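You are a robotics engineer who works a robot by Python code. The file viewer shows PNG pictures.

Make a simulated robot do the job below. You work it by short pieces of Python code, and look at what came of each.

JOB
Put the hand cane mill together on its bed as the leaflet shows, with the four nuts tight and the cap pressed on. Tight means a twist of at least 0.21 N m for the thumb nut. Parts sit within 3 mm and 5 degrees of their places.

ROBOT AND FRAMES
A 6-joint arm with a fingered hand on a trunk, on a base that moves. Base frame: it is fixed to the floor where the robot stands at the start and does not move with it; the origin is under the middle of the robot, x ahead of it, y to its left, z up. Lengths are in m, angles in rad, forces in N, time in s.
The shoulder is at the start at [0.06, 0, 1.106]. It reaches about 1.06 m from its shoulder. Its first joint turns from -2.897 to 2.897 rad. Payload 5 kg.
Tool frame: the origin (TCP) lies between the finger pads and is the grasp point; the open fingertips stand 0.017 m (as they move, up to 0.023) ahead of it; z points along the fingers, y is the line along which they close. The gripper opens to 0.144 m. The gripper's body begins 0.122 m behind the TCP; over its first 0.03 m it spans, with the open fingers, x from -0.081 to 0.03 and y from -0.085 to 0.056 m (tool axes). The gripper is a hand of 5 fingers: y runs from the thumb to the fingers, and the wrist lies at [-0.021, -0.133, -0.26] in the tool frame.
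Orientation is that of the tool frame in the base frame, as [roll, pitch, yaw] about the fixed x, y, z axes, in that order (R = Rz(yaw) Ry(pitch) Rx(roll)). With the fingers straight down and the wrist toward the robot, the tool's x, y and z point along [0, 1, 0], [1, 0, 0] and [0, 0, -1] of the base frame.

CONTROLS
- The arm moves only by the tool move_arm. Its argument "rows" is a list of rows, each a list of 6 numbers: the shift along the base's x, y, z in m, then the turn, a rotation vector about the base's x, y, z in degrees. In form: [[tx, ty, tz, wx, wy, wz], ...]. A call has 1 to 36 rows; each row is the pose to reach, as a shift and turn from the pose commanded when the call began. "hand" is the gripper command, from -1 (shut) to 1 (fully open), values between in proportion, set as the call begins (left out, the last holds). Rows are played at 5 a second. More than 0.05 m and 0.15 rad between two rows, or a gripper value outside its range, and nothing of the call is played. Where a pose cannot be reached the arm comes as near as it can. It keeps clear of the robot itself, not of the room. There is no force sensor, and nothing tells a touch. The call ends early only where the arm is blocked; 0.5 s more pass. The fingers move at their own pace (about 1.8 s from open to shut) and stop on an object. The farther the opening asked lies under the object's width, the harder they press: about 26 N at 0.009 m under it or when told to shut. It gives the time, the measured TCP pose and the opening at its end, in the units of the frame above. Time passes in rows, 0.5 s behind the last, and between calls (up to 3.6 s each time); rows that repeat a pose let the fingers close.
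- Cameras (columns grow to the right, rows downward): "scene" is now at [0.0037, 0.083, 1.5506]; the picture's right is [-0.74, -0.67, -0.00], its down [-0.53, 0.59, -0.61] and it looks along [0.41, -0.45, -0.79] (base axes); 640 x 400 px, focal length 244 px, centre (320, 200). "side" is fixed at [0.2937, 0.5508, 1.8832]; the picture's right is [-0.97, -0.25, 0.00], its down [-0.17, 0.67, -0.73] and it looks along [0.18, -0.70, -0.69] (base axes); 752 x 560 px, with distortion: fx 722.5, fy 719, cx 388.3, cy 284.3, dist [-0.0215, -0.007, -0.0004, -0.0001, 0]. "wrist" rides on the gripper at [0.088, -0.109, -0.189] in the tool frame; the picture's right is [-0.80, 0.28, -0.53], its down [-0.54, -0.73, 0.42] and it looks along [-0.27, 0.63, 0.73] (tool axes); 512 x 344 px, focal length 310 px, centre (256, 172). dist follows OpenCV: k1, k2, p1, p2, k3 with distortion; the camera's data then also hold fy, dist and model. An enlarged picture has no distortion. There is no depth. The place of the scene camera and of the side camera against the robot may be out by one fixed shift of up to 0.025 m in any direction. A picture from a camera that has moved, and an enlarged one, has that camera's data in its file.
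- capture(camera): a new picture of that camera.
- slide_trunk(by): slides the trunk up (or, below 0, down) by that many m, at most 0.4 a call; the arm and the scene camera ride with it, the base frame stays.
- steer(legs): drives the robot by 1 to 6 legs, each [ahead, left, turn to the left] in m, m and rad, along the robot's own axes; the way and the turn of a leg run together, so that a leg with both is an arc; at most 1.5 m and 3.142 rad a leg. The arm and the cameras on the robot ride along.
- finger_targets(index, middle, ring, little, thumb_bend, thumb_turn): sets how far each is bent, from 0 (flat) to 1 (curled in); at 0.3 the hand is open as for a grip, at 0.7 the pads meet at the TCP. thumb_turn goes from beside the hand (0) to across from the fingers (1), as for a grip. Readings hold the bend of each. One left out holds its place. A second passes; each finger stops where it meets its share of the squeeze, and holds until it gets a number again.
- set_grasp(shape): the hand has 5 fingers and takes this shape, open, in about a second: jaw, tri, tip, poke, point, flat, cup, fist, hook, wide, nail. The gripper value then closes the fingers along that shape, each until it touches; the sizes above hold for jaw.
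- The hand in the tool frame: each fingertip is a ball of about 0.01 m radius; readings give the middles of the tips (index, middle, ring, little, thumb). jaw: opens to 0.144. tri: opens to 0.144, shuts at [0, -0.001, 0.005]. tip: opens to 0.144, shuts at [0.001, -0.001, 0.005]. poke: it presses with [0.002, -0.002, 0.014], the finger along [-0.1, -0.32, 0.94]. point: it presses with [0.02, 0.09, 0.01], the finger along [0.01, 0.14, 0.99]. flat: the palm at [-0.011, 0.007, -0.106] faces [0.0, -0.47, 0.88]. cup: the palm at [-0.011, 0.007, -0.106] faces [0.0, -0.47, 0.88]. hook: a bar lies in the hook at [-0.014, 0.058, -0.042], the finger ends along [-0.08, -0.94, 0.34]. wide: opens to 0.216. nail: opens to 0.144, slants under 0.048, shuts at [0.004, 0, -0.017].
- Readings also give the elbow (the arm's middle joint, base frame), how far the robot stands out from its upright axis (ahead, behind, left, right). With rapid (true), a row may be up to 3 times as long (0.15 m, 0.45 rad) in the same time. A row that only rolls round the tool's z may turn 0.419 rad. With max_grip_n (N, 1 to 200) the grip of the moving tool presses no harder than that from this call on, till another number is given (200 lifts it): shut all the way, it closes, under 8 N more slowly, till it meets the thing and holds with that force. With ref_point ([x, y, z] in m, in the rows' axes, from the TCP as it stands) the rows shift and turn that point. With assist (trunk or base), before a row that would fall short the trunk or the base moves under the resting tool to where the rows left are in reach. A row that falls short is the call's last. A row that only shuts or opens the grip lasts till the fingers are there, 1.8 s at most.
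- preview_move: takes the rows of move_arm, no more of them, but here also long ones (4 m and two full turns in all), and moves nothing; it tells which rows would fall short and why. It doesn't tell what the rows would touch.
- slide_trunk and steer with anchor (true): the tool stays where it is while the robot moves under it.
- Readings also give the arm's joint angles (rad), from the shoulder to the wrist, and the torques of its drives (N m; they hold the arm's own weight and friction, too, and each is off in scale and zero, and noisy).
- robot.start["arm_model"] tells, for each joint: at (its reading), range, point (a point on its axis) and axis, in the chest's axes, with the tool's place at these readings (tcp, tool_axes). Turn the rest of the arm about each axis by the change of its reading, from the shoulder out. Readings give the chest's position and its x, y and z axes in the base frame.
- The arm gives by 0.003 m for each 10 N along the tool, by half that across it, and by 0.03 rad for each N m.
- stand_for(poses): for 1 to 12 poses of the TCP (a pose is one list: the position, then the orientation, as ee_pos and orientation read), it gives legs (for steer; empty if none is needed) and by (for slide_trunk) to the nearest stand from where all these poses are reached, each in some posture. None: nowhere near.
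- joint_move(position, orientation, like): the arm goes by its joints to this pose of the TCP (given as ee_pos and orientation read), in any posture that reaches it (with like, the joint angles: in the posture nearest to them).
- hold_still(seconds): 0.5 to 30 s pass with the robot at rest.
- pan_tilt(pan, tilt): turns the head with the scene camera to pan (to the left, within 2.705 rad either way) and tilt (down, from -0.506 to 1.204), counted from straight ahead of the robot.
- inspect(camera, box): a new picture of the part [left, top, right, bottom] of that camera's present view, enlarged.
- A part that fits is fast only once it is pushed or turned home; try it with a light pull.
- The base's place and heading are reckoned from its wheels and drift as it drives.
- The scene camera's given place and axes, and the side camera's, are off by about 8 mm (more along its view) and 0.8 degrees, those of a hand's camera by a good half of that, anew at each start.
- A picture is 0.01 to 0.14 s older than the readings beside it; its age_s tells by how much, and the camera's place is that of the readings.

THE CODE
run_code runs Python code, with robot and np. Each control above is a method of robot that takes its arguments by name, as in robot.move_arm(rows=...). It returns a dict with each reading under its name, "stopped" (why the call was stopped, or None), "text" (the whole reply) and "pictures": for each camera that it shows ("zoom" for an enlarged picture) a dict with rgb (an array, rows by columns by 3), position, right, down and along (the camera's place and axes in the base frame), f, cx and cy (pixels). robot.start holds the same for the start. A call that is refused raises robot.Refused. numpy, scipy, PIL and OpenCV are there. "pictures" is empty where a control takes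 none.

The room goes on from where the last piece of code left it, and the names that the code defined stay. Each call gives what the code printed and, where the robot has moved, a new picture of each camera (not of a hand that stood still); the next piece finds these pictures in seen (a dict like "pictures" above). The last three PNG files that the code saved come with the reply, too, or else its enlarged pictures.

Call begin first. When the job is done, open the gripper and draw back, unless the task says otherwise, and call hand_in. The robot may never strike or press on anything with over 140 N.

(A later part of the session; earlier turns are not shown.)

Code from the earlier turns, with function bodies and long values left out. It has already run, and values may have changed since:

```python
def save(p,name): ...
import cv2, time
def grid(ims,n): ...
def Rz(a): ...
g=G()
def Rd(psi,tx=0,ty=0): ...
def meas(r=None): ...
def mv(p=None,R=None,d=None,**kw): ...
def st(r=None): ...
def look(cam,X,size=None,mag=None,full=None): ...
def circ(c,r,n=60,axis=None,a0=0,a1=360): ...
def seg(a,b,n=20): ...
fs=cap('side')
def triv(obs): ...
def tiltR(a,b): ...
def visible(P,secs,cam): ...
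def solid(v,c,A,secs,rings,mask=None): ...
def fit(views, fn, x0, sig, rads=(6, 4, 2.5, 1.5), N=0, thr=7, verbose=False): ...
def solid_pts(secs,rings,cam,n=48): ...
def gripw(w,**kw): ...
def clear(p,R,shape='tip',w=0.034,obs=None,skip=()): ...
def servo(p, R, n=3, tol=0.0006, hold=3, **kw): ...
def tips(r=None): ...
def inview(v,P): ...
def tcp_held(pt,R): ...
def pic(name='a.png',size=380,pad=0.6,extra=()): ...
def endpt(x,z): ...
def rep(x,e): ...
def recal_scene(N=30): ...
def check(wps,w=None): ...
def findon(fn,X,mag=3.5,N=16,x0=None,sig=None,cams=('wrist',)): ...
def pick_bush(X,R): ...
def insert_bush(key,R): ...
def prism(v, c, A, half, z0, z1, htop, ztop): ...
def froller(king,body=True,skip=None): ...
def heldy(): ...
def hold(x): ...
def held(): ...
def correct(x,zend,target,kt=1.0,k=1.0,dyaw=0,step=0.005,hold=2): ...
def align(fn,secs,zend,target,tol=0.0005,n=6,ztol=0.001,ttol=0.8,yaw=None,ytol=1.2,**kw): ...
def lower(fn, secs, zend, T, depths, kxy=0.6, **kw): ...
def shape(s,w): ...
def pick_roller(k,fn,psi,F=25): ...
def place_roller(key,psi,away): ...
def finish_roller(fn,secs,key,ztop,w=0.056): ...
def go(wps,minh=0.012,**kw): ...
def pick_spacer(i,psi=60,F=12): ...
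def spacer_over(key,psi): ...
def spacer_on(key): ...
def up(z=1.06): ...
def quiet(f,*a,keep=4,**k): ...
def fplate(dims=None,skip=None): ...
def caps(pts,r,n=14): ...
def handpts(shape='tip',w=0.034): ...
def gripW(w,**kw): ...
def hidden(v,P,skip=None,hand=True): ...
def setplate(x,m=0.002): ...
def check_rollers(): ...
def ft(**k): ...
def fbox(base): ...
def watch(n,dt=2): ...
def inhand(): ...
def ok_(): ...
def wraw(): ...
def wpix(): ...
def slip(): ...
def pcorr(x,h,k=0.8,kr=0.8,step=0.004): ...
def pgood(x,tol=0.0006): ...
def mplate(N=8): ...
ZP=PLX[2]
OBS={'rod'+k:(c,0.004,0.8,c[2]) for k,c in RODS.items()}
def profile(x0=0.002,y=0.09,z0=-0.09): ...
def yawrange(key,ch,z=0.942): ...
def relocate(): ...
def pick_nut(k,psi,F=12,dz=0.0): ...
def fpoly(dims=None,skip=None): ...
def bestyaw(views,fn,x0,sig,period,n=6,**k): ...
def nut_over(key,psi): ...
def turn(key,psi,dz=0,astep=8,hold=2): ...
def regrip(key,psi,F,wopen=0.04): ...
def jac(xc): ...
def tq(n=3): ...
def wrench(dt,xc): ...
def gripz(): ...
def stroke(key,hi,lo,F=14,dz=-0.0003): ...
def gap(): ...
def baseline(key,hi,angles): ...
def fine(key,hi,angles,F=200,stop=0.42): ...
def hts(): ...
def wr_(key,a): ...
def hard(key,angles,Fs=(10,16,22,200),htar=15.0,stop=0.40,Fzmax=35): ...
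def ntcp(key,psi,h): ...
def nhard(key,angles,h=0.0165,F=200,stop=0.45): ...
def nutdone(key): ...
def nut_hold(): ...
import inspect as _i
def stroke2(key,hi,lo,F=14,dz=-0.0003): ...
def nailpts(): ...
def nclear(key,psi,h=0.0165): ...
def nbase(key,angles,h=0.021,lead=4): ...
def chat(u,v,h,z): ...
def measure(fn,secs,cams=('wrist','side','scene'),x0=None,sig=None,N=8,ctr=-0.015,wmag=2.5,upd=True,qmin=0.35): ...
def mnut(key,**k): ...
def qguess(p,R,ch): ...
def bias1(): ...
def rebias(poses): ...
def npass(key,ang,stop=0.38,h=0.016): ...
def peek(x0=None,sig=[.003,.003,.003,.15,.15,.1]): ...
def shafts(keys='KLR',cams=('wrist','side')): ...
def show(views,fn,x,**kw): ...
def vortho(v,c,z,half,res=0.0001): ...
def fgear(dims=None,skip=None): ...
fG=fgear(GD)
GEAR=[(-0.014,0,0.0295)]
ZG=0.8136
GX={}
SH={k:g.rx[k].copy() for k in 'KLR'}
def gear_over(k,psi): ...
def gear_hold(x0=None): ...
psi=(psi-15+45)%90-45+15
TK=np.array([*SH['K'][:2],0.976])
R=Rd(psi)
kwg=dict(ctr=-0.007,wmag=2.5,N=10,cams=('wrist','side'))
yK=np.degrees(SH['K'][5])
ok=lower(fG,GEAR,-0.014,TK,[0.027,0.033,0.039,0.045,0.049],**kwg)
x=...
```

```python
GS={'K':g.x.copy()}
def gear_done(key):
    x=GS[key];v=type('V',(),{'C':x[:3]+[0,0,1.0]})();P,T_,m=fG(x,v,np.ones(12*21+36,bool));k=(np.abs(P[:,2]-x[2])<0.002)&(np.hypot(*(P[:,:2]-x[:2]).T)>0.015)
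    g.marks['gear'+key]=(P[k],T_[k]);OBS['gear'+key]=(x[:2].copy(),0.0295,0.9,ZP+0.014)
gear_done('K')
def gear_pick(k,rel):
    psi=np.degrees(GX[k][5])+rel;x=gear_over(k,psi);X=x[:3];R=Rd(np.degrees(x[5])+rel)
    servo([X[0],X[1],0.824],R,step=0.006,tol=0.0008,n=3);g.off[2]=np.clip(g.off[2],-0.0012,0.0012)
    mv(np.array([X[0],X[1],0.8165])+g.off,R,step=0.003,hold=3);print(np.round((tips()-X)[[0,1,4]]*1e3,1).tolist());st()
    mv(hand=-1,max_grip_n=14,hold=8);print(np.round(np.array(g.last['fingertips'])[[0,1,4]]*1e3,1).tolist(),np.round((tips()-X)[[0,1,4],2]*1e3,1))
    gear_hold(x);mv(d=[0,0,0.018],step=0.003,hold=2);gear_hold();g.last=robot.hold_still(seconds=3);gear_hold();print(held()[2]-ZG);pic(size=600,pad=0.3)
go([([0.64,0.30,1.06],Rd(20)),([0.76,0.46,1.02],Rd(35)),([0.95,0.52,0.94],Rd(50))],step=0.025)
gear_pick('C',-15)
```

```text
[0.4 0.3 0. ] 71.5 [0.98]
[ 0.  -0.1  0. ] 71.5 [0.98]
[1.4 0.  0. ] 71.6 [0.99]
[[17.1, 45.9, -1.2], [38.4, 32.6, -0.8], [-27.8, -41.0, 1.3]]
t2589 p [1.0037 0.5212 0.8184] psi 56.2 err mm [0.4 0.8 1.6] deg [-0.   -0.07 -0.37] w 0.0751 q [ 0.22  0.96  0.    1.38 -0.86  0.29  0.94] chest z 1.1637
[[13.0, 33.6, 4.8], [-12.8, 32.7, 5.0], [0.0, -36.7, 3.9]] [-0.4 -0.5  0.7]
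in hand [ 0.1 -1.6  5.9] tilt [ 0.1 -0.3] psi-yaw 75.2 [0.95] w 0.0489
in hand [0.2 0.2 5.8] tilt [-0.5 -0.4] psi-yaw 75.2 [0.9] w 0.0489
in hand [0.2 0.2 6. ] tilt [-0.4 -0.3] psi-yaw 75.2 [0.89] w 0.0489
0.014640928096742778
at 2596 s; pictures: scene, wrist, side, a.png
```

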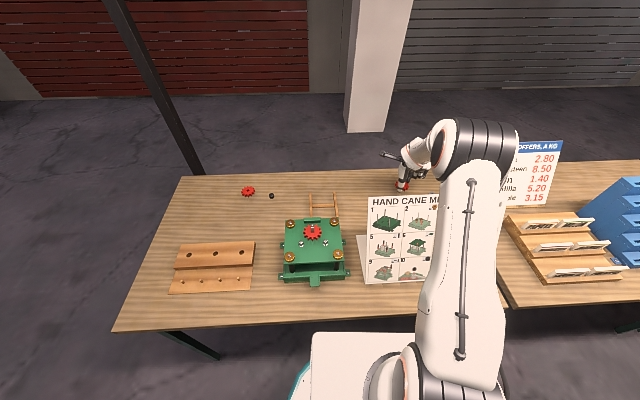

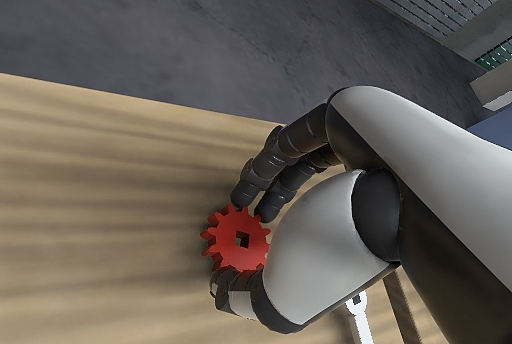

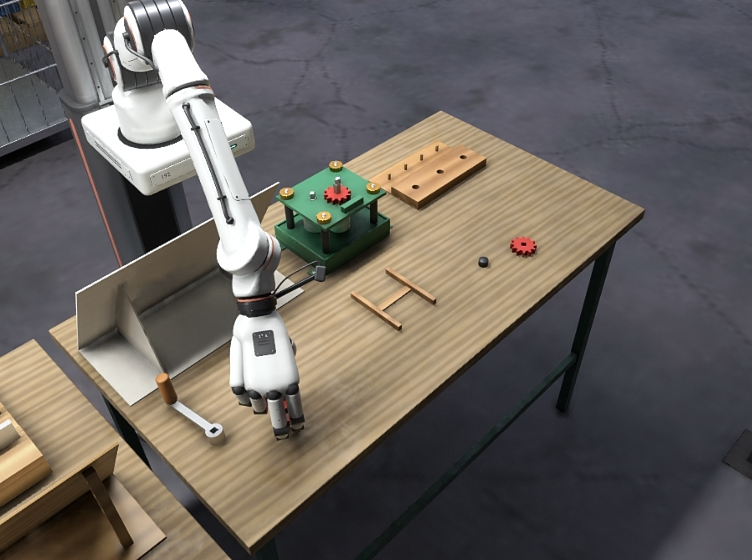

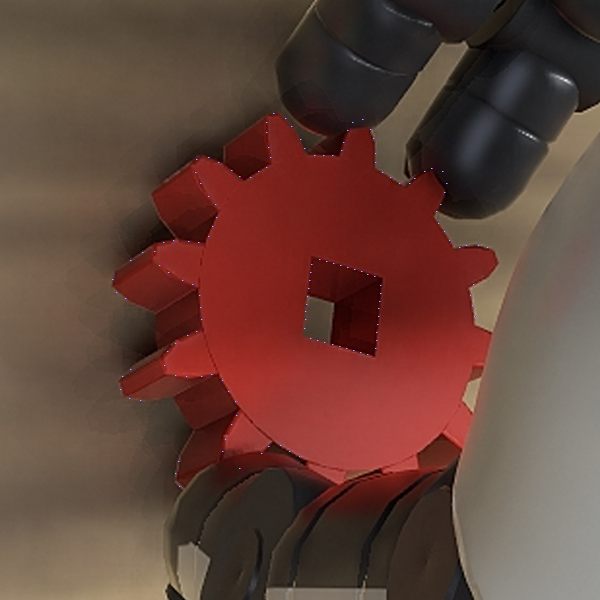

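```python
def gear_to(key,psi0,yaw):
    psi=yaw-np.degrees(g.hyaw);psi=(psi-psi0+45)%90-45+psi0;print('psi',psi);R=Rd(psi);T=np.array([*SH[key][:2],0.9395])
    go([([T[0],T[1],1.03],R)],step=0.02,hold=1);gear_hold()
    go([(tcp_held(T+[0,0,0.014+0.010],R),R)],step=0.01,hold=3,minh=0.003)
    x,e=align(fG,GEAR,-0.014,T+[0,0,0.0025],tol=0.0005,ttol=1.5,n=5,yaw=yaw,ytol=1.0,**kwg);return T,e
g.off[:]=0
mv(d=[0,0,0.03],step=0.008)
go([([0.98,0.52,0.93],Rd(50)),([0.76,0.45,1.04],Rd(35)),([0.65,0.28,1.04],Rd(33))],step=0.02)
T,e=gear_to('R',33,47.3);pic(size=600,pad=0.3)
```

```text
psi 32.48230576712527
in hand [-0.8 -1.3  6.8] tilt [-0.3  0. ] psi-yaw 75.8 [0.93] w 0.048
err mm [-0.26 -0.14  8.95] tilt [-0.6  0.1] ['wr', 'si', 'sc'] [0.94, 0.87, 0.87] w 0.048
   yaw err -0.4
err mm [-1.73 -0.1  -0.52] tilt [-0.4  0.1] ['wr', 'si', 'sc'] [0.93, 0.8, 0.86] w 0.0477
   yaw err -0.1
err mm [ 0.28 -0.71  0.34] tilt [-0.2  0.1] ['wr', 'si', 'sc'] [0.94, 0.81, 0.86] w 0.0477
   yaw err 0.1
err mm [ 0.27 -0.1   0.24] tilt [-0.1  0.2] ['wr', 'si', 'sc'] [0.96, 0.83, 0.89] w 0.0477
   yaw err 0.1
at 2610 s; pictures: scene, wrist, side, a.png
```

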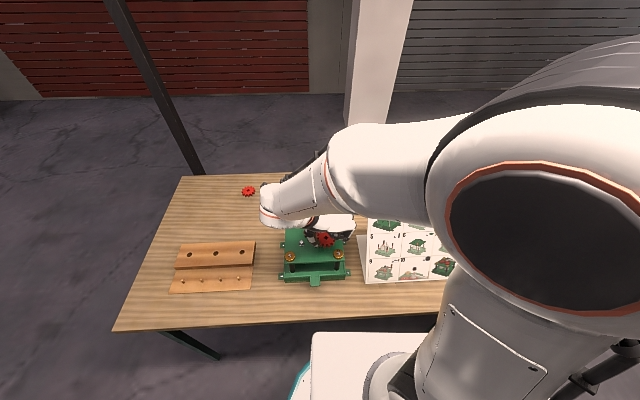

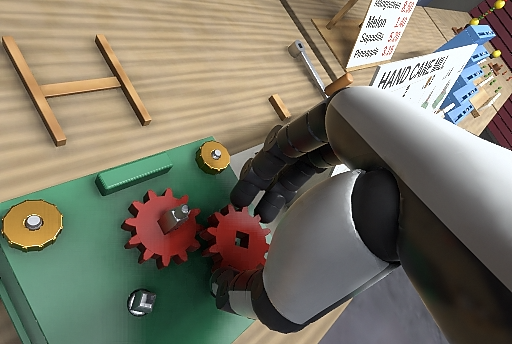

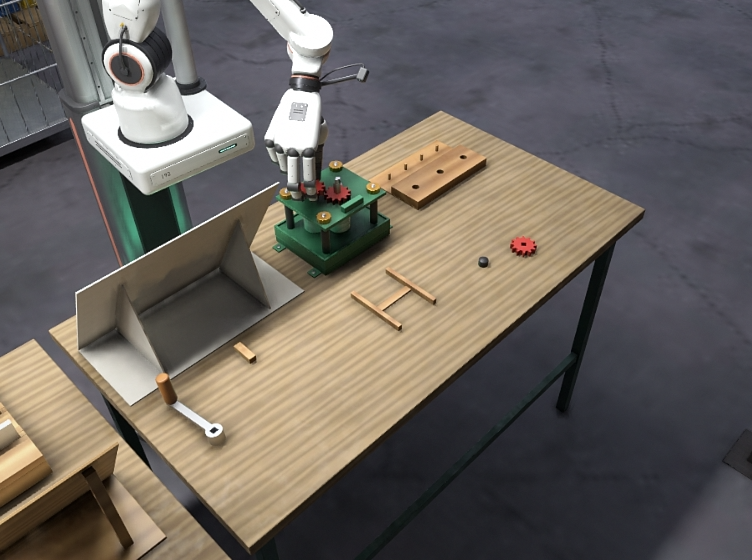

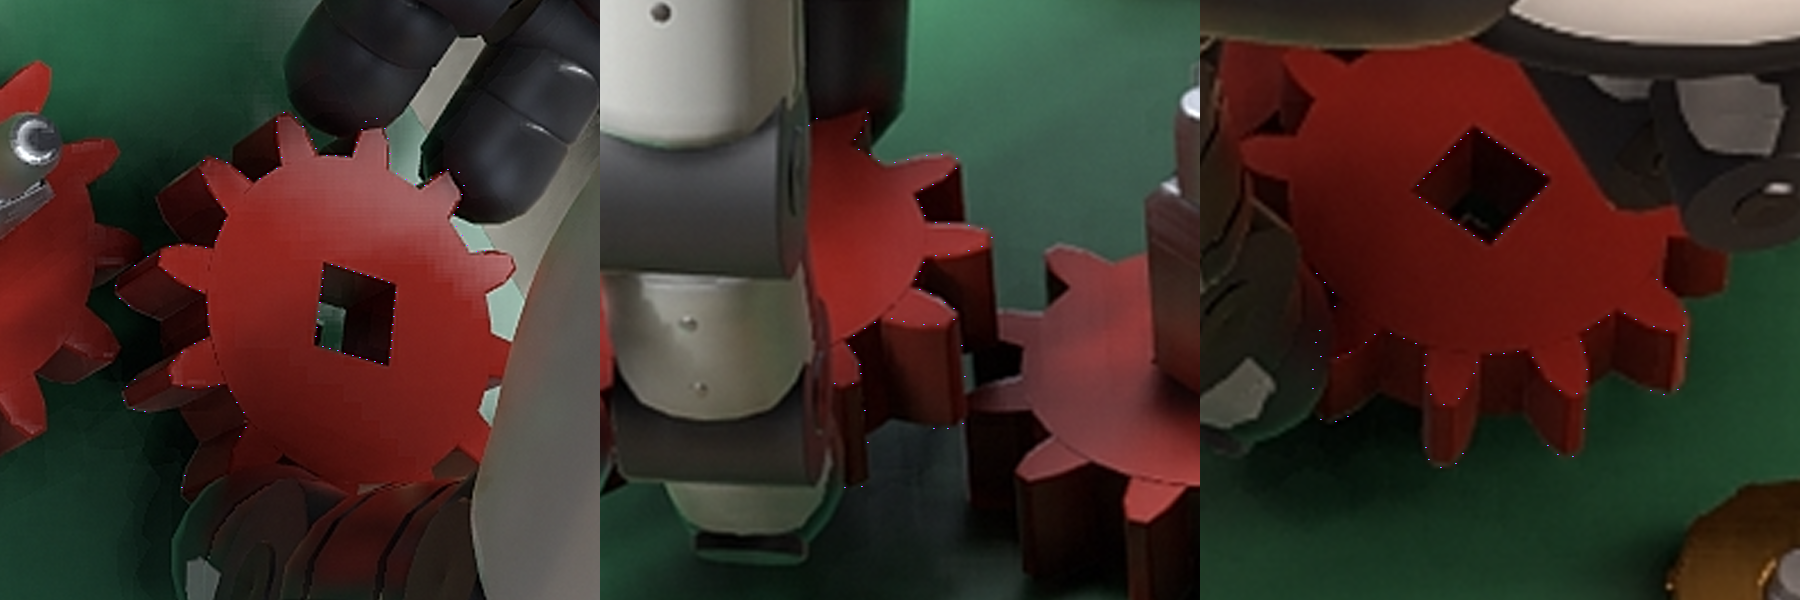

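```python
def gear_down(key,T):
    ok=lower(fG,GEAR,-0.014,T,[0.001,0.0035,0.007,0.0105,0.013],**kwg);print(ok,'gap %.2f'%((g.x[2]-0.014-ZP)*1e3),np.round(hts(),1));st()
    if ok:
        gripw(0.064,hold=6);mv(d=[0,0,0.06],step=0.008,hold=2)
        x=measure(fG,GEAR,x0=g.x,upd=False,**kwg);print(np.round((x[:2]-T[:2])*1e3,1),'gap %.2f'%((x[2]-0.014-ZP)*1e3),np.round(np.degrees(x[3:]),1),g.q);GS[key]=x.copy();gear_done(key)
    pic(size=600,pad=0.3)
gear_down('R',T)
```

```text
err mm [-0.23  0.73 -1.12] tilt [-0.1  0.2] ['wr', 'si', 'sc'] [0.93, 0.84, 0.88] w 0.0477
err mm [ 0.5   0.14 -3.27] tilt [-1.3 -0.5] ['wr', 'si', 'sc'] [0.94, 0.85, 0.9] w 0.0475
err mm [ 0.53 -0.27 -7.93] tilt [-1.2 -0.3] ['wr', 'si', 'sc'] [0.95, 0.81, 0.9] w 0.0475
err mm [ 0.57 -0.5  -9.92] tilt [-1.1 -0.1] ['wr', 'si', 'sc'] [0.91, 0.75, 0.87] w 0.0472
err mm [  0.57  -0.22 -13.08] tilt [-1.3 -0.2] ['wr', 'si', 'sc'] [0.91, 0.88, 0.86] w 0.0472
True gap 0.92 [13.1 13.8 15.7]
t2614 p [0.6412 0.186  0.9447] psi 32.6 err mm [ 2.2 -0.6 -1.3] deg [-0.19  0.19  0.13] w 0.0472 q [-0.7   0.17  0.    2.32 -1.14  1.07  1.97] chest z 1.1634
[ 0.2 -0.4] gap 0.10 [ 0.1 -0.1 46.9] [0.97, 0.8, 0.96]
at 2619 s; pictures: scene, wrist, side, a.png
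```

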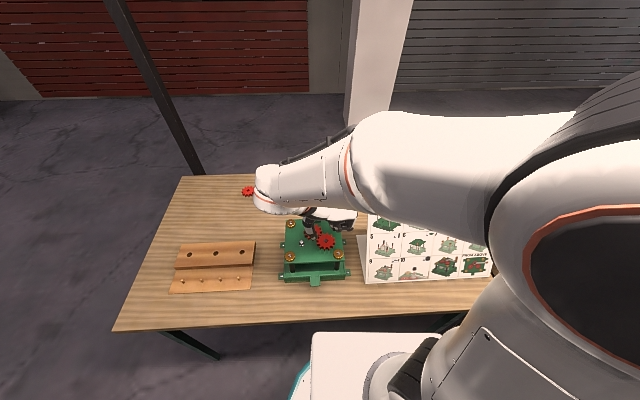

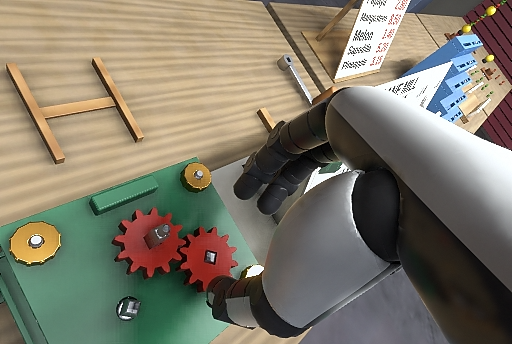

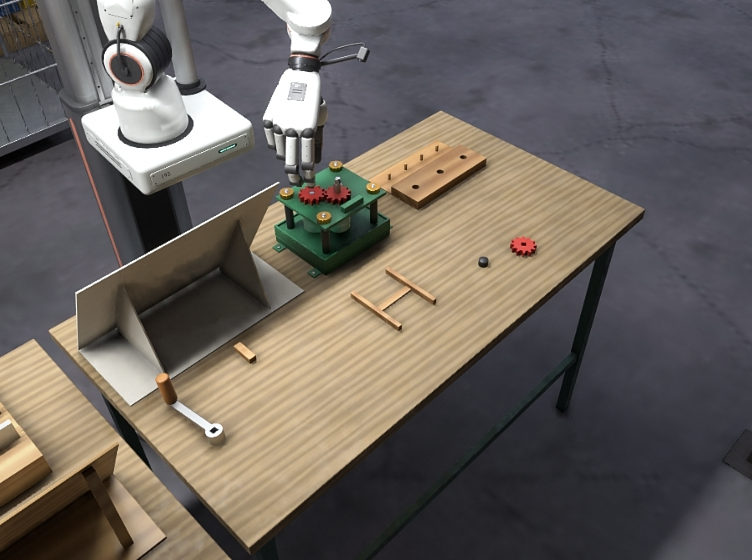

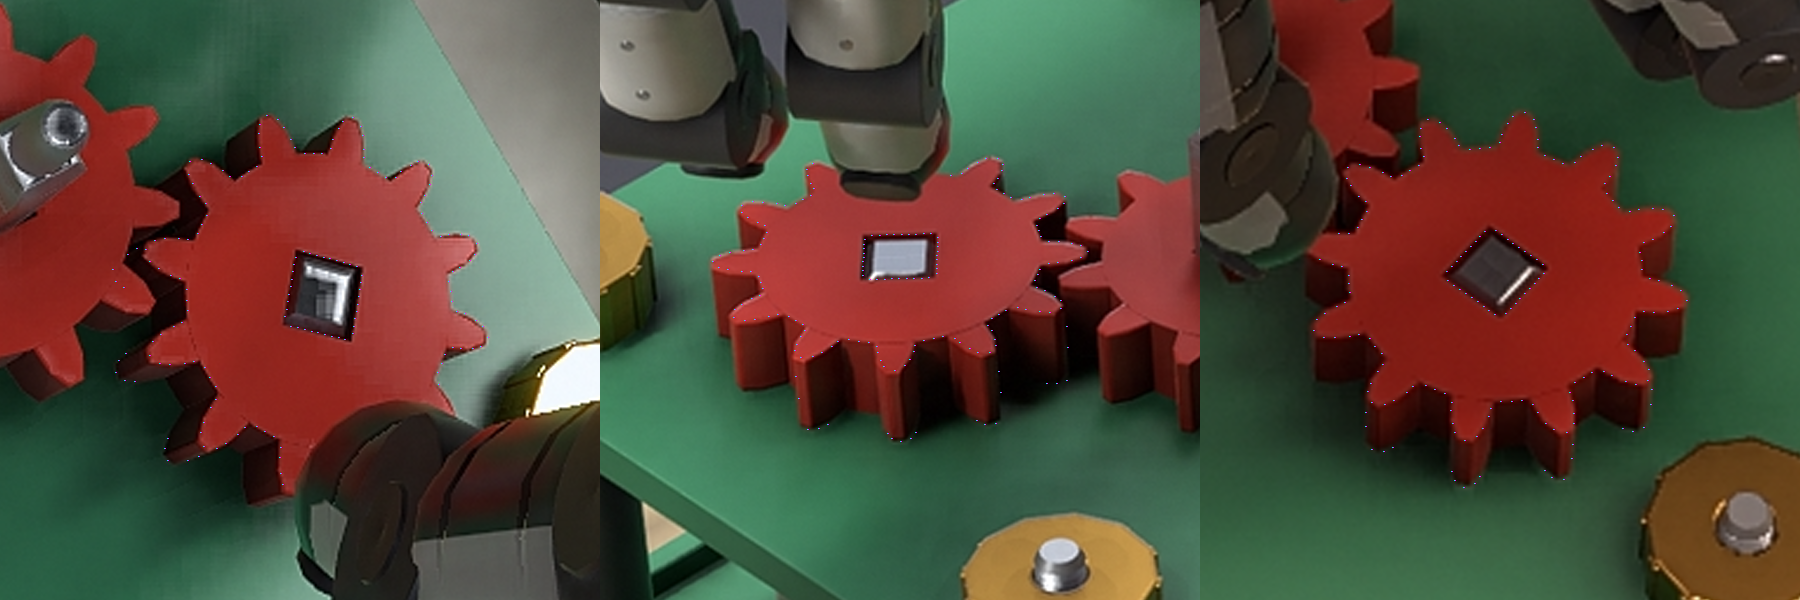

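```python
for psi in (-58,-28):
    p=[*SH['L'][:2],ZP+0.019];print(psi,clear(p,psi,'tri',0.064,skip=('shaftL',)),clear(p,psi,'tri',0.048,skip=('shaftL',)))
go([([0.60,0.22,1.06],Rd(33)),([0.48,0.40,1.03],Rd(65)),([0.36,0.51,0.93],Rd(105))],step=0.025)
gear_pick('A',75)
```

```text
-58 (np.float64(0.01137752396710268), 'gearR') (np.float64(0.011218020596128343), 'gearR')
-28 (np.float64(-0.0050000000000001155), 'gearR') (np.float64(-0.0014832439021223408), 'gearR')
[-0.8 -0.   0. ] 38.8 [0.98]
[-0.4 -0.5  0. ] 38.9 [0.99]
[ 0.5 -0.7  0. ] 38.8 [0.95]
[[-31.0, 36.8, -2.1], [-7.7, 47.0, -1.7], [20.2, -47.0, 0.1]]
t2638 p [0.3289 0.5333 0.8173] psi 113.9 err mm [ 0.9 -1.8 -0.4] deg [ 0.05 -0.04  0.03] w 0.0753 q [-0.59  1.24  0.    0.84 -0.28  0.49  0.1 ] chest z 1.1645
[[12.8, 28.6, 5.4], [-13.0, 33.8, 4.9], [-0.7, -36.3, 3.4]] [-1.8 -1.3  0.2]
in hand [-2.2 -0.5  4.3] tilt [ 0.1 -0.3] psi-yaw 78.1 [0.89] w 0.0476
in hand [-3.5 -0.9  5.1] tilt [-0.3 -0.8] psi-yaw 77.6 [0.86] w 0.0477
in hand [-3.5 -0.9  5.1] tilt [-0.3 -0.7] psi-yaw 77.6 [0.87] w 0.0477
0.015292221561365227
at 2645 s; pictures: scene, wrist, side, a.png
```

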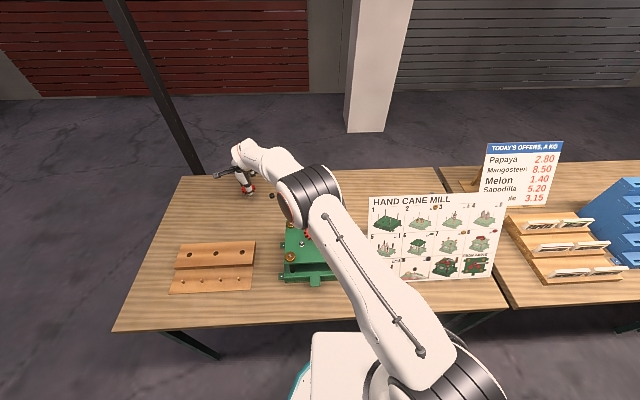

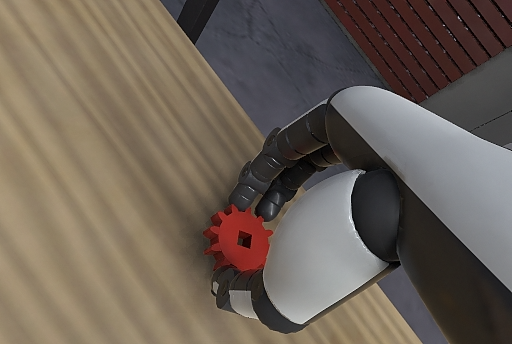

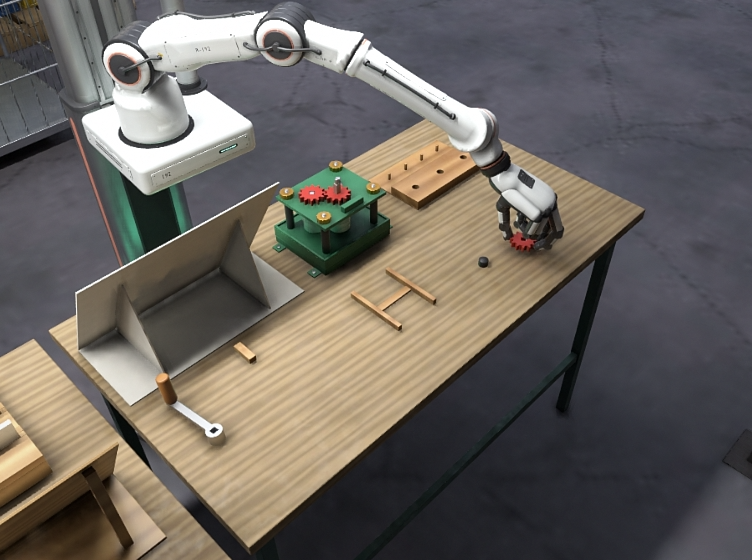

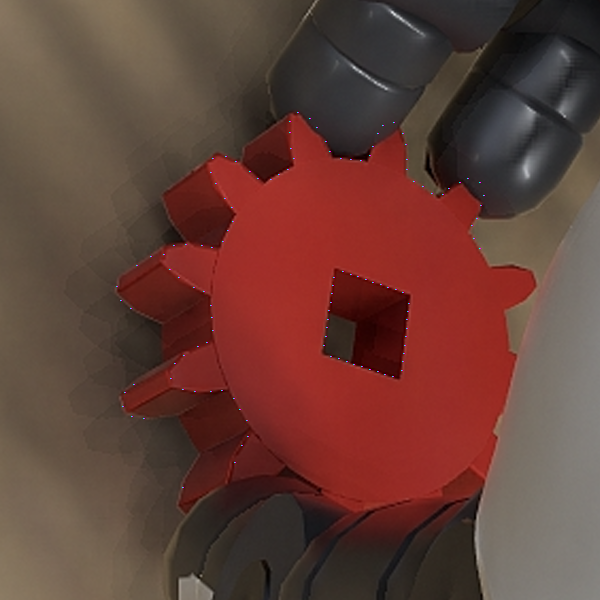

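```python
g.off[:]=0
mv(d=[0,0,0.03],step=0.008)
go([([0.36,0.50,0.94],Rd(100)),([0.47,0.36,1.04],Rd(50)),([0.53,0.22,1.05],Rd(-20)),([0.55,0.19,1.04],Rd(-55))],step=0.02)
T,e=gear_to('L',-58,46.8);p,R=meas();print(clear([p[0],p[1],ZP+0.019],R,'tri',0.06,skip=('shaftL',)));print(g.lqs);pic(size=600,pad=0.3)
```

```text
psi -55.64443007034441
in hand [-3.  -0.8  6.2] tilt [-0.1  0.5] psi-yaw 78.4 [0.87] w 0.0474
err mm [-0.32 -0.22  8.1 ] tilt [0.2 0.2] ['wr', 'si'] [0.88, 0.8] w 0.0474
   yaw err -1.1
err mm [-0.18  0.33 -0.35] tilt [ 0.5 -0. ] ['wr', 'si'] [0.9, 0.81] w 0.0474
   yaw err -0.1
(np.float64(0.007012928386389831), 'gearR')
[(0.83, 1693, array([-1.1,  0.3, -0.8,  0.6, -0.8, -1. ])), (0.83, 1079, array([-0.1, -2.4, -2.7,  2.4,  2.9, -0.6]))]
at 2657 s; pictures: scene, wrist, side, a.png
```

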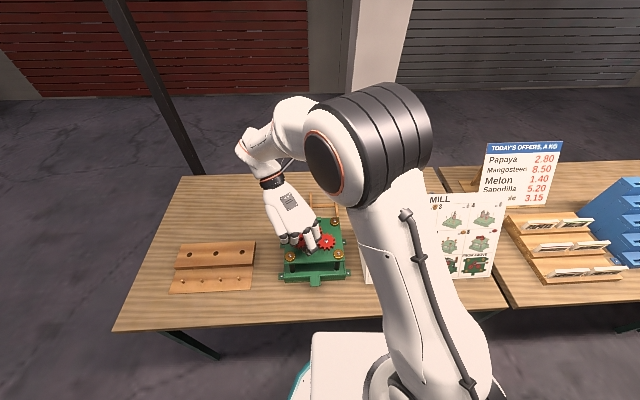

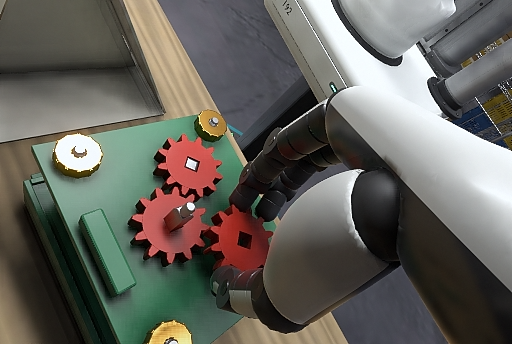

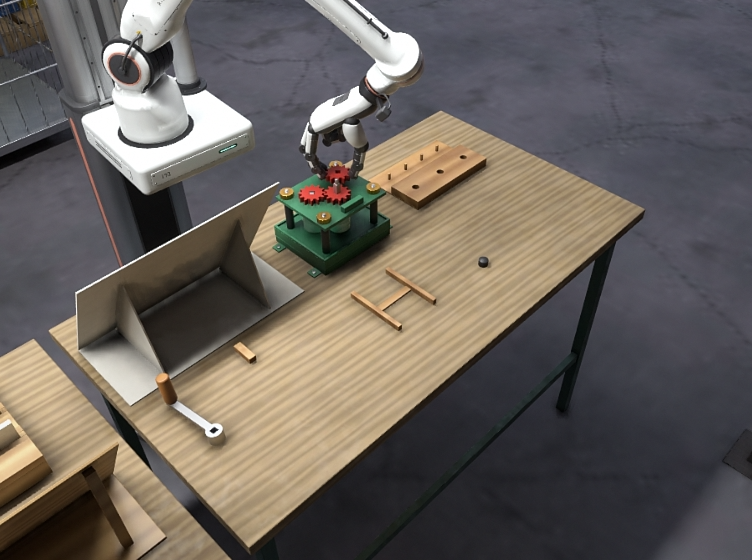

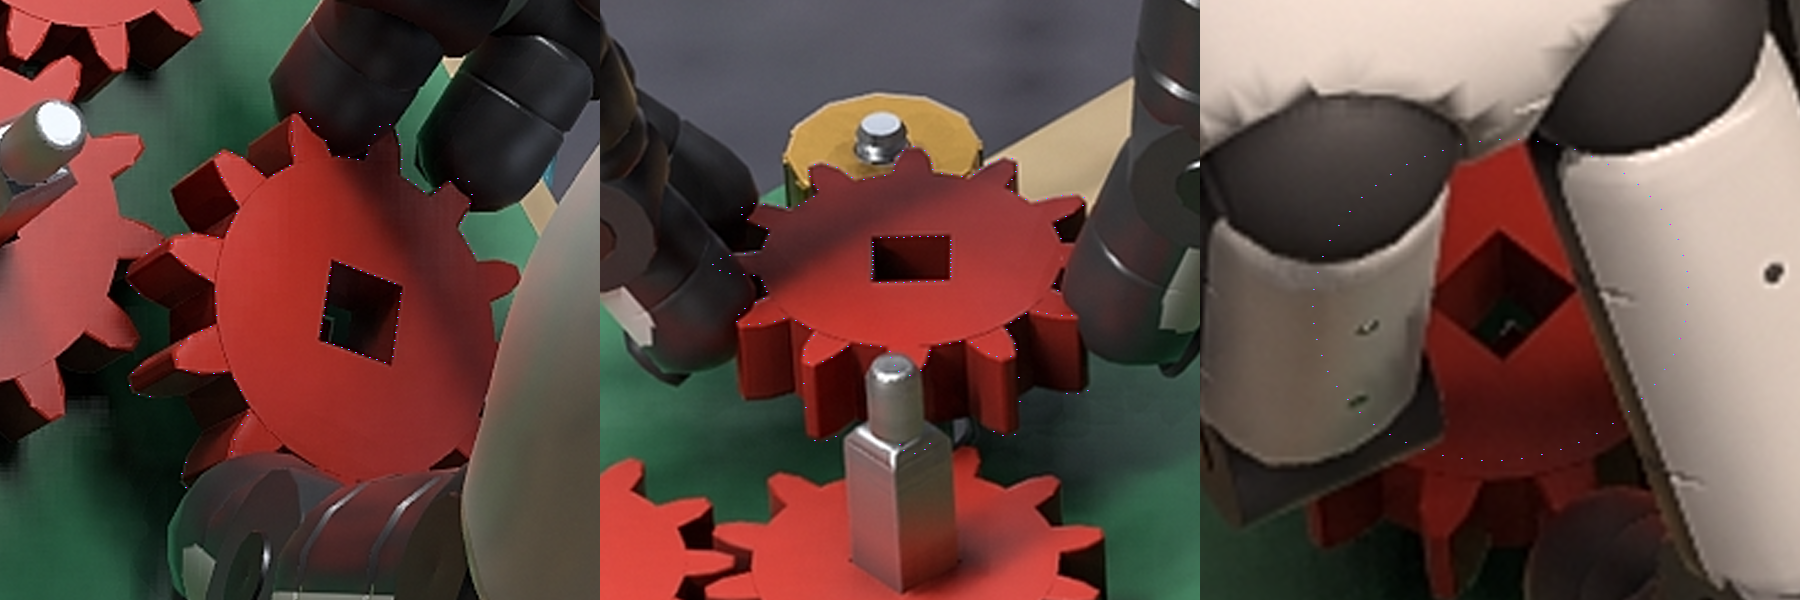

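```python
gear_down('L',T)
```

```text
err mm [ 0.72  0.14 -0.78] tilt [0.4 0. ] ['wr', 'si'] [0.91, 0.78] w 0.0474
err mm [ 0.55  0.11 -3.9 ] tilt [0.2 0.2] ['wr', 'si'] [0.88, 0.75] w 0.0474
err mm [ 0.45  0.   -7.05] tilt [0.1 0.1] ['wr', 'si'] [0.84, 0.76] w 0.0474
err mm [-0.24  0.66 -9.72] tilt [-0.7  0.8] ['wr', 'si'] [0.86, 0.77] w 0.0478
err mm [ -0.3    0.57 -13.55] tilt [-1.   1.2] ['wr', 'si'] [0.87, 0.74] w 0.0478
True gap 0.45 [13.4 14.1 15. ]
t2662 p [0.5657 0.185  0.9439] psi -54.7 err mm [ 1.   0.1 -2. ] deg [ 0.01 -0.07 -0.1 ] w 0.0478 q [-0.61  0.59  0.    1.66 -0.64  1.85  2.49] chest z 1.1645
[-0.1  0.7] gap 0.19 [  -0.2    0.2 -133.7] [0.96, 0.78, 0.92]
at 2666 s; pictures: scene, wrist, side, a.png
```

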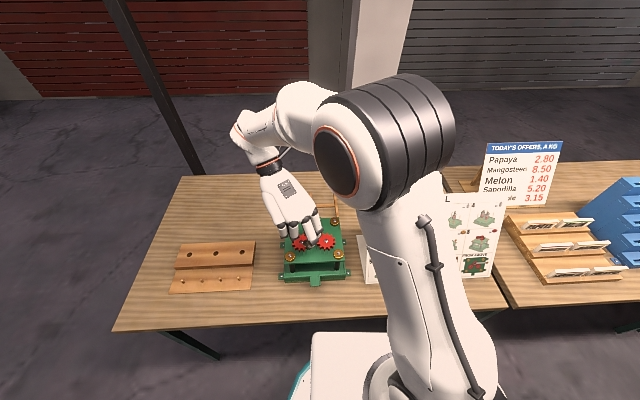

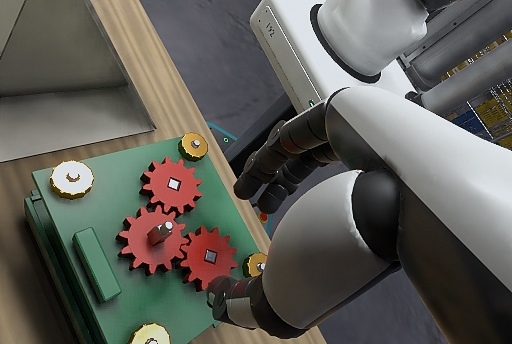

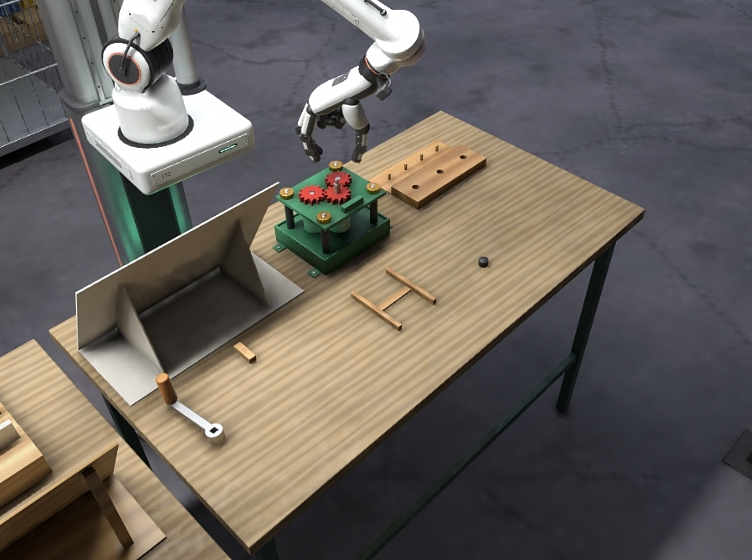

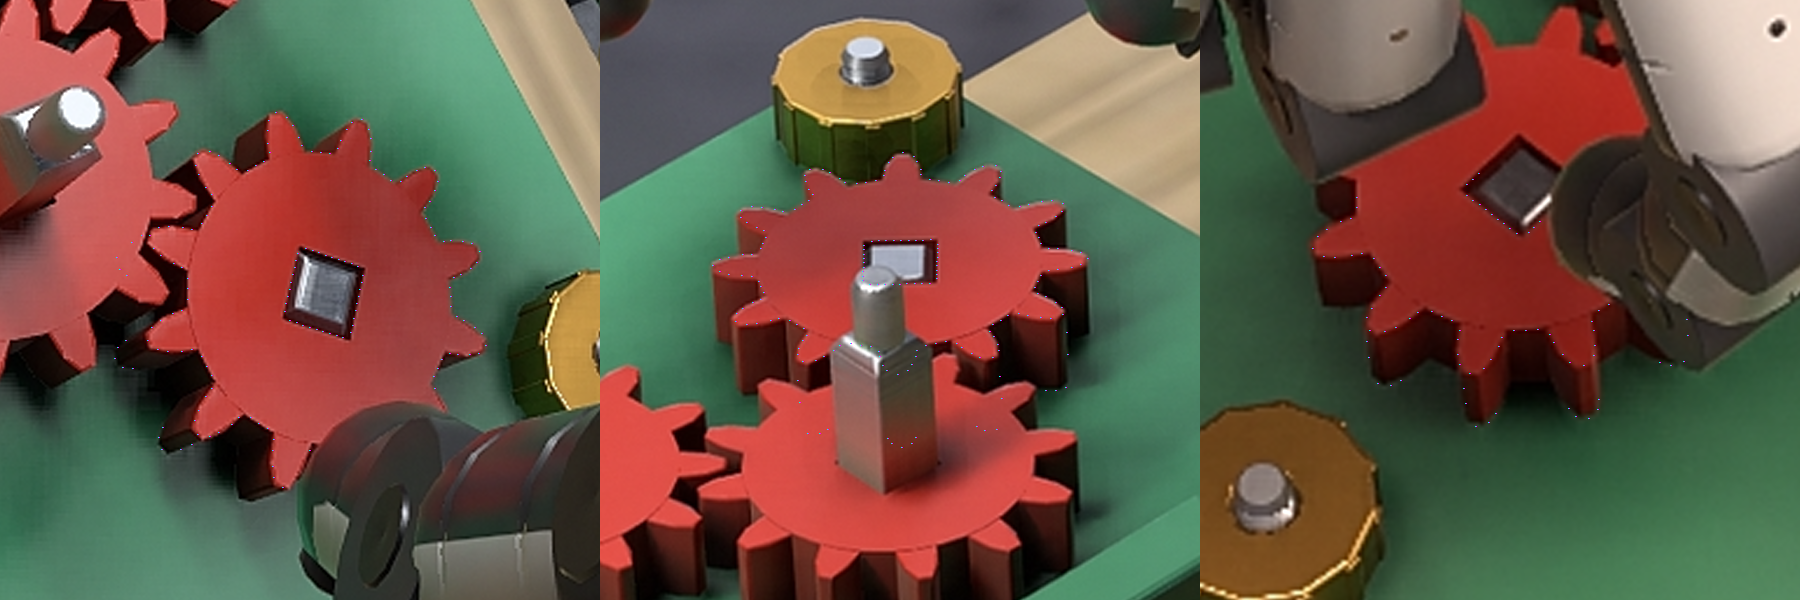

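```python
XC=np.array([1.117,0.40,0.82])
vs=look('side',XC,mag=6,full=fs)
go([([0.58,0.22,1.07],Rd(-30)),([0.68,0.36,1.06],Rd(-10)),([0.85,0.47,1.0],Rd(-10)),([1.05,0.43,0.93],Rd(-10))],step=0.025,hold=3);st()
vw=look('wrist',XC,mag=1.7)
save(grid([cv2.resize(vs.rgb,(900,670),interpolation=cv2.INTER_CUBIC),cv2.resize(vw.rgb,(900,670),interpolation=cv2.INTER_CUBIC)],2),'a.png')
```

```text
t2674 p [1.0505 0.43   0.93  ] psi -10.3 err mm [0.5 0.  0. ] deg [-0.18 -0.   -0.31] w 0.0641 q [ 0.16  0.84  0.    1.28 -1.1   1.31  1.52] chest z 1.1644
at 2674 s; pictures: scene, wrist, side, a.png
```

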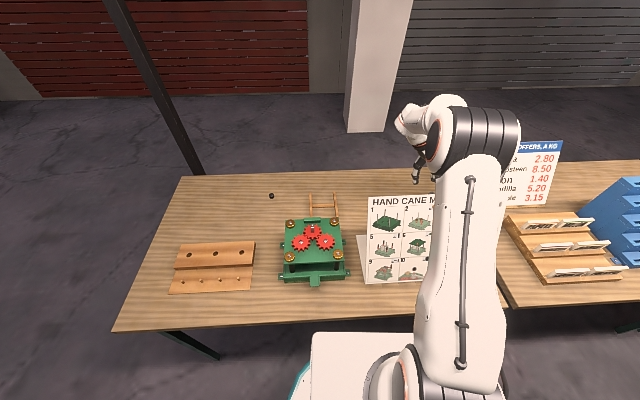

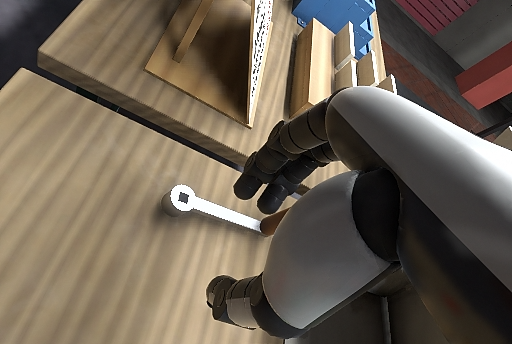

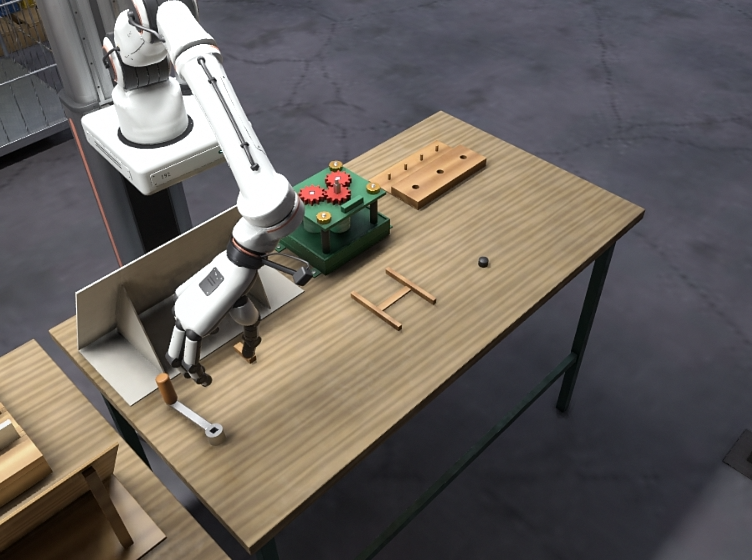

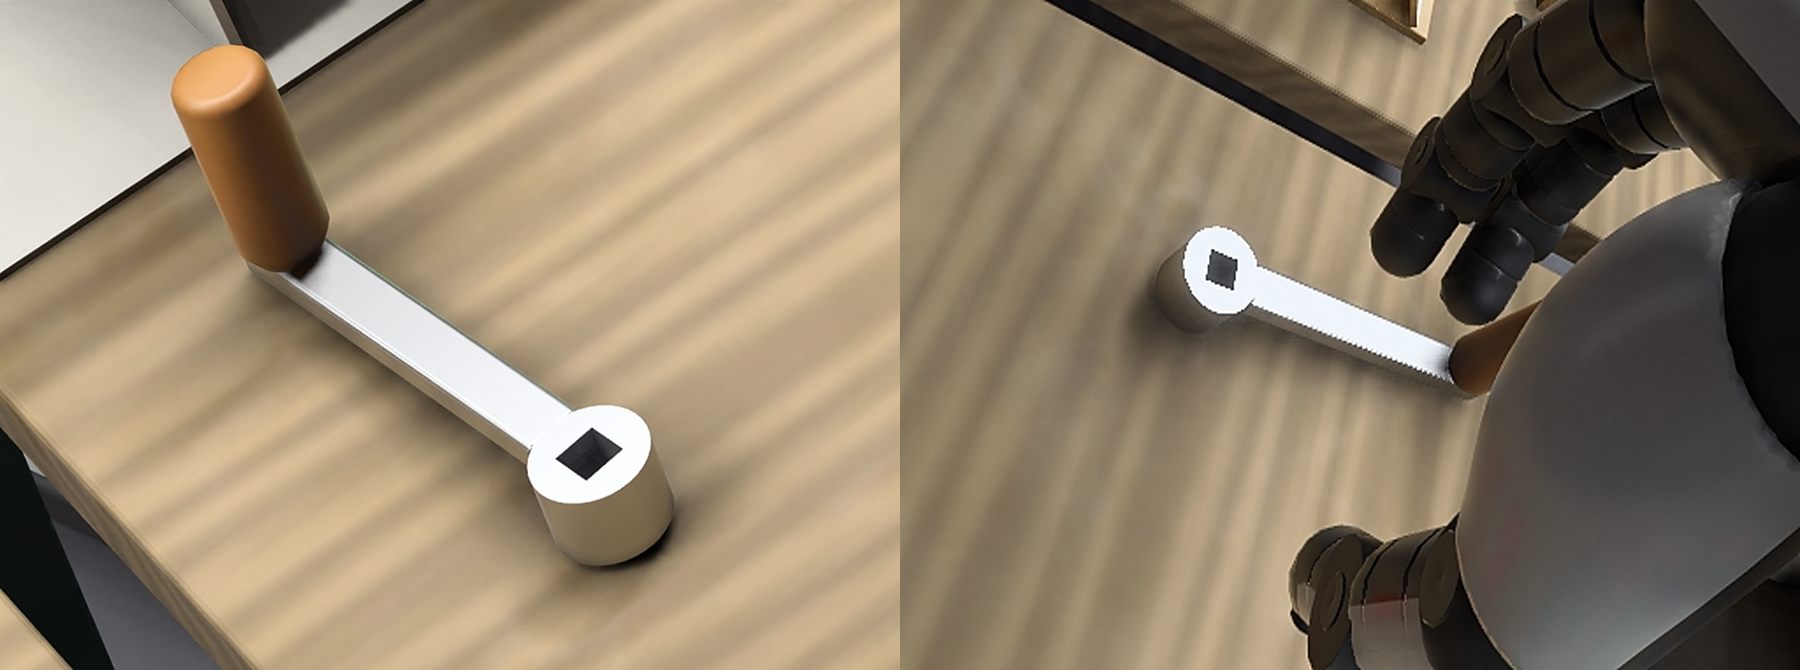

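```python
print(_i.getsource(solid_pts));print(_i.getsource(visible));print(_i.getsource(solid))
s=900/752
print('hub top',vs.onz(np.array([589,454])/s,0.823),'handle top',vs.onz(np.array([218,78])/s,0.862),'arm end',vs.onz(np.array([288,250])/s,0.808))
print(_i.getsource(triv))
```

```text
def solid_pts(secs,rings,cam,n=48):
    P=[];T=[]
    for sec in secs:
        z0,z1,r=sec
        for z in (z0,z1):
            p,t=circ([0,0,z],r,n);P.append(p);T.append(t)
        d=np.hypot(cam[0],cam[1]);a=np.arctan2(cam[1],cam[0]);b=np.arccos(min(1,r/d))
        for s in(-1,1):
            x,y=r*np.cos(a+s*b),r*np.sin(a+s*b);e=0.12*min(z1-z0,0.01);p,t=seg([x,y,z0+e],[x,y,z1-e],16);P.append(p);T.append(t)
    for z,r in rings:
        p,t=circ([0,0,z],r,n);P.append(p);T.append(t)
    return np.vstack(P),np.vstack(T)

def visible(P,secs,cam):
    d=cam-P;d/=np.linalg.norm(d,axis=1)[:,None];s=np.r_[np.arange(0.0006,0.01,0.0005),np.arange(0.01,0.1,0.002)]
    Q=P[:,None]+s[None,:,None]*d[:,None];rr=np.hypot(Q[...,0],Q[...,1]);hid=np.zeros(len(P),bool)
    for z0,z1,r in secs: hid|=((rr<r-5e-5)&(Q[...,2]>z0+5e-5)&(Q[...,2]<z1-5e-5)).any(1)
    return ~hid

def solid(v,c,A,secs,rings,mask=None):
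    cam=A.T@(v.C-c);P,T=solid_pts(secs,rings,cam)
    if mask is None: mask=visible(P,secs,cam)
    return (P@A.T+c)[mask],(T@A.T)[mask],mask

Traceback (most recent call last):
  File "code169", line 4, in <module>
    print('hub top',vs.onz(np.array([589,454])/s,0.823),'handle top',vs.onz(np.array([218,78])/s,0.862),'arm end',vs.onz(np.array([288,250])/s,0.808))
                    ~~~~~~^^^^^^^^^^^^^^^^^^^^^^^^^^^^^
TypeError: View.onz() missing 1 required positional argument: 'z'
at 2674 s; pictures: none, as the robot has not moved
```

```python
hub=vs.onz(589/s,454/s,0.823);ht=vs.onz(218/s,78/s,0.862);ae=vs.onz(288/s,250/s,0.808);print(hub,ht,ae)
def fcrank(dims=None):
    def fn(x,v,m):
        rh,hh,aw,at,az,L,rg,hg,a=dims if dims is not None else x[6:15];A=tiltR(x[3],x[4])@Rz(x[5]);cam=A.T@(v.C-x[:3]);o=np.array([L,0,0])
        s1=[(-hh,0,rh)];s2=[(-az,hg,rg)]
        P1,T1=solid_pts(s1,[],cam);P2,T2=solid_pts([(-az+0.002,hg-0.003,rg)],[],cam-o);P2=P2[96:];T2=T2[96:]
        Pt,Tt=circ([0,0,hg-0.0015],rg-0.001,32);far=(Pt[:,:2]@(cam-o)[:2])<-0.4*rg*np.hypot(*(cam-o)[:2])
        Ps=[P1,P2+o,Pt+o];Ts=[T1,T2,Tt];V=[visible(P1,s1,cam) if m is None else np.ones(len(P1),bool),np.ones(32,bool),far]
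        for sgn in (1,-1):
            for z in (-az,-az-at):
                p,t=seg([rh+0.002,sgn*aw,z],[L-rg-0.002,sgn*aw,z],36);Ps.append(p);Ts.append(t);V.append(np.full(36,z==-az or sgn*cam[1]>aw))
        for k in range(4):
            Q=Rz(np.pi/2*k);t=np.linspace(-0.8,0.8,9);Ps.append(np.c_[a+0*t,a*t,0*t]@Q.T);Ts.append(np.tile(Q[:,1],(9,1)));V.append(np.ones(9,bool))
        Pl=np.vstack(Ps);P=Pl@A.T+x[:3];T_=np.vstack(Ts)@A.T
        if m is None:
            m=np.concatenate(V)&inview(v,P)&~hidden(v,P);n1=len(P1)
            m[n1:]&=visible(Pl[n1:],s1,cam);m[:n1]&=visible(P1-o,s2,cam-o);m[n1+64:]&=visible(Pl[n1+64:]-o,s2,cam-o)
            m[:n1]&=~((P1[:,0]>0)&(np.abs(P1[:,1])<aw)&(np.abs(P1[:,2])<1e-6)&(az<0.0005))
        return P[m],T_[m],m
    return fn
fCf=fcrank();yaw=np.arctan2(ae[1]-hub[1],ae[0]-hub[0]);tl=np.radians(7.5)*np.array([-np.sin(yaw),np.cos(yaw)])
x0=[*hub,*tl,yaw,0.014,0.024,0.008,0.008,0.001,0.12,0.011,0.055,0.0058]
sg=[.003,.003,.003,.04,.04,.04,.002,.003,.002,.002,.001,.005,.002,.006,.0005]
g.block=[];x=fit([vs],fCf,x0,sg,rads=(14,10,7,4,2.5,1.5));print(np.round(x[:3],4),np.round(np.degrees(x[3:6]),1),np.round(x[6:]*1e3,1),g.q)
save(grid(show([vs,vw],fCf,x,size=800,pad=0.1),2),'a.png');xcr=x
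```

```text
[1.1143 0.4556 0.823 ] [1.1241 0.3243 0.862 ] [1.1269 0.3394 0.808 ]
[1.1144 0.4557 0.8229] [  6.8   0.7 -84.1] [ 15.   24.1   7.    9.4   1.2 116.7  11.6  65.7   5.8] [0.92]
at 2674 s; pictures: a.png
```

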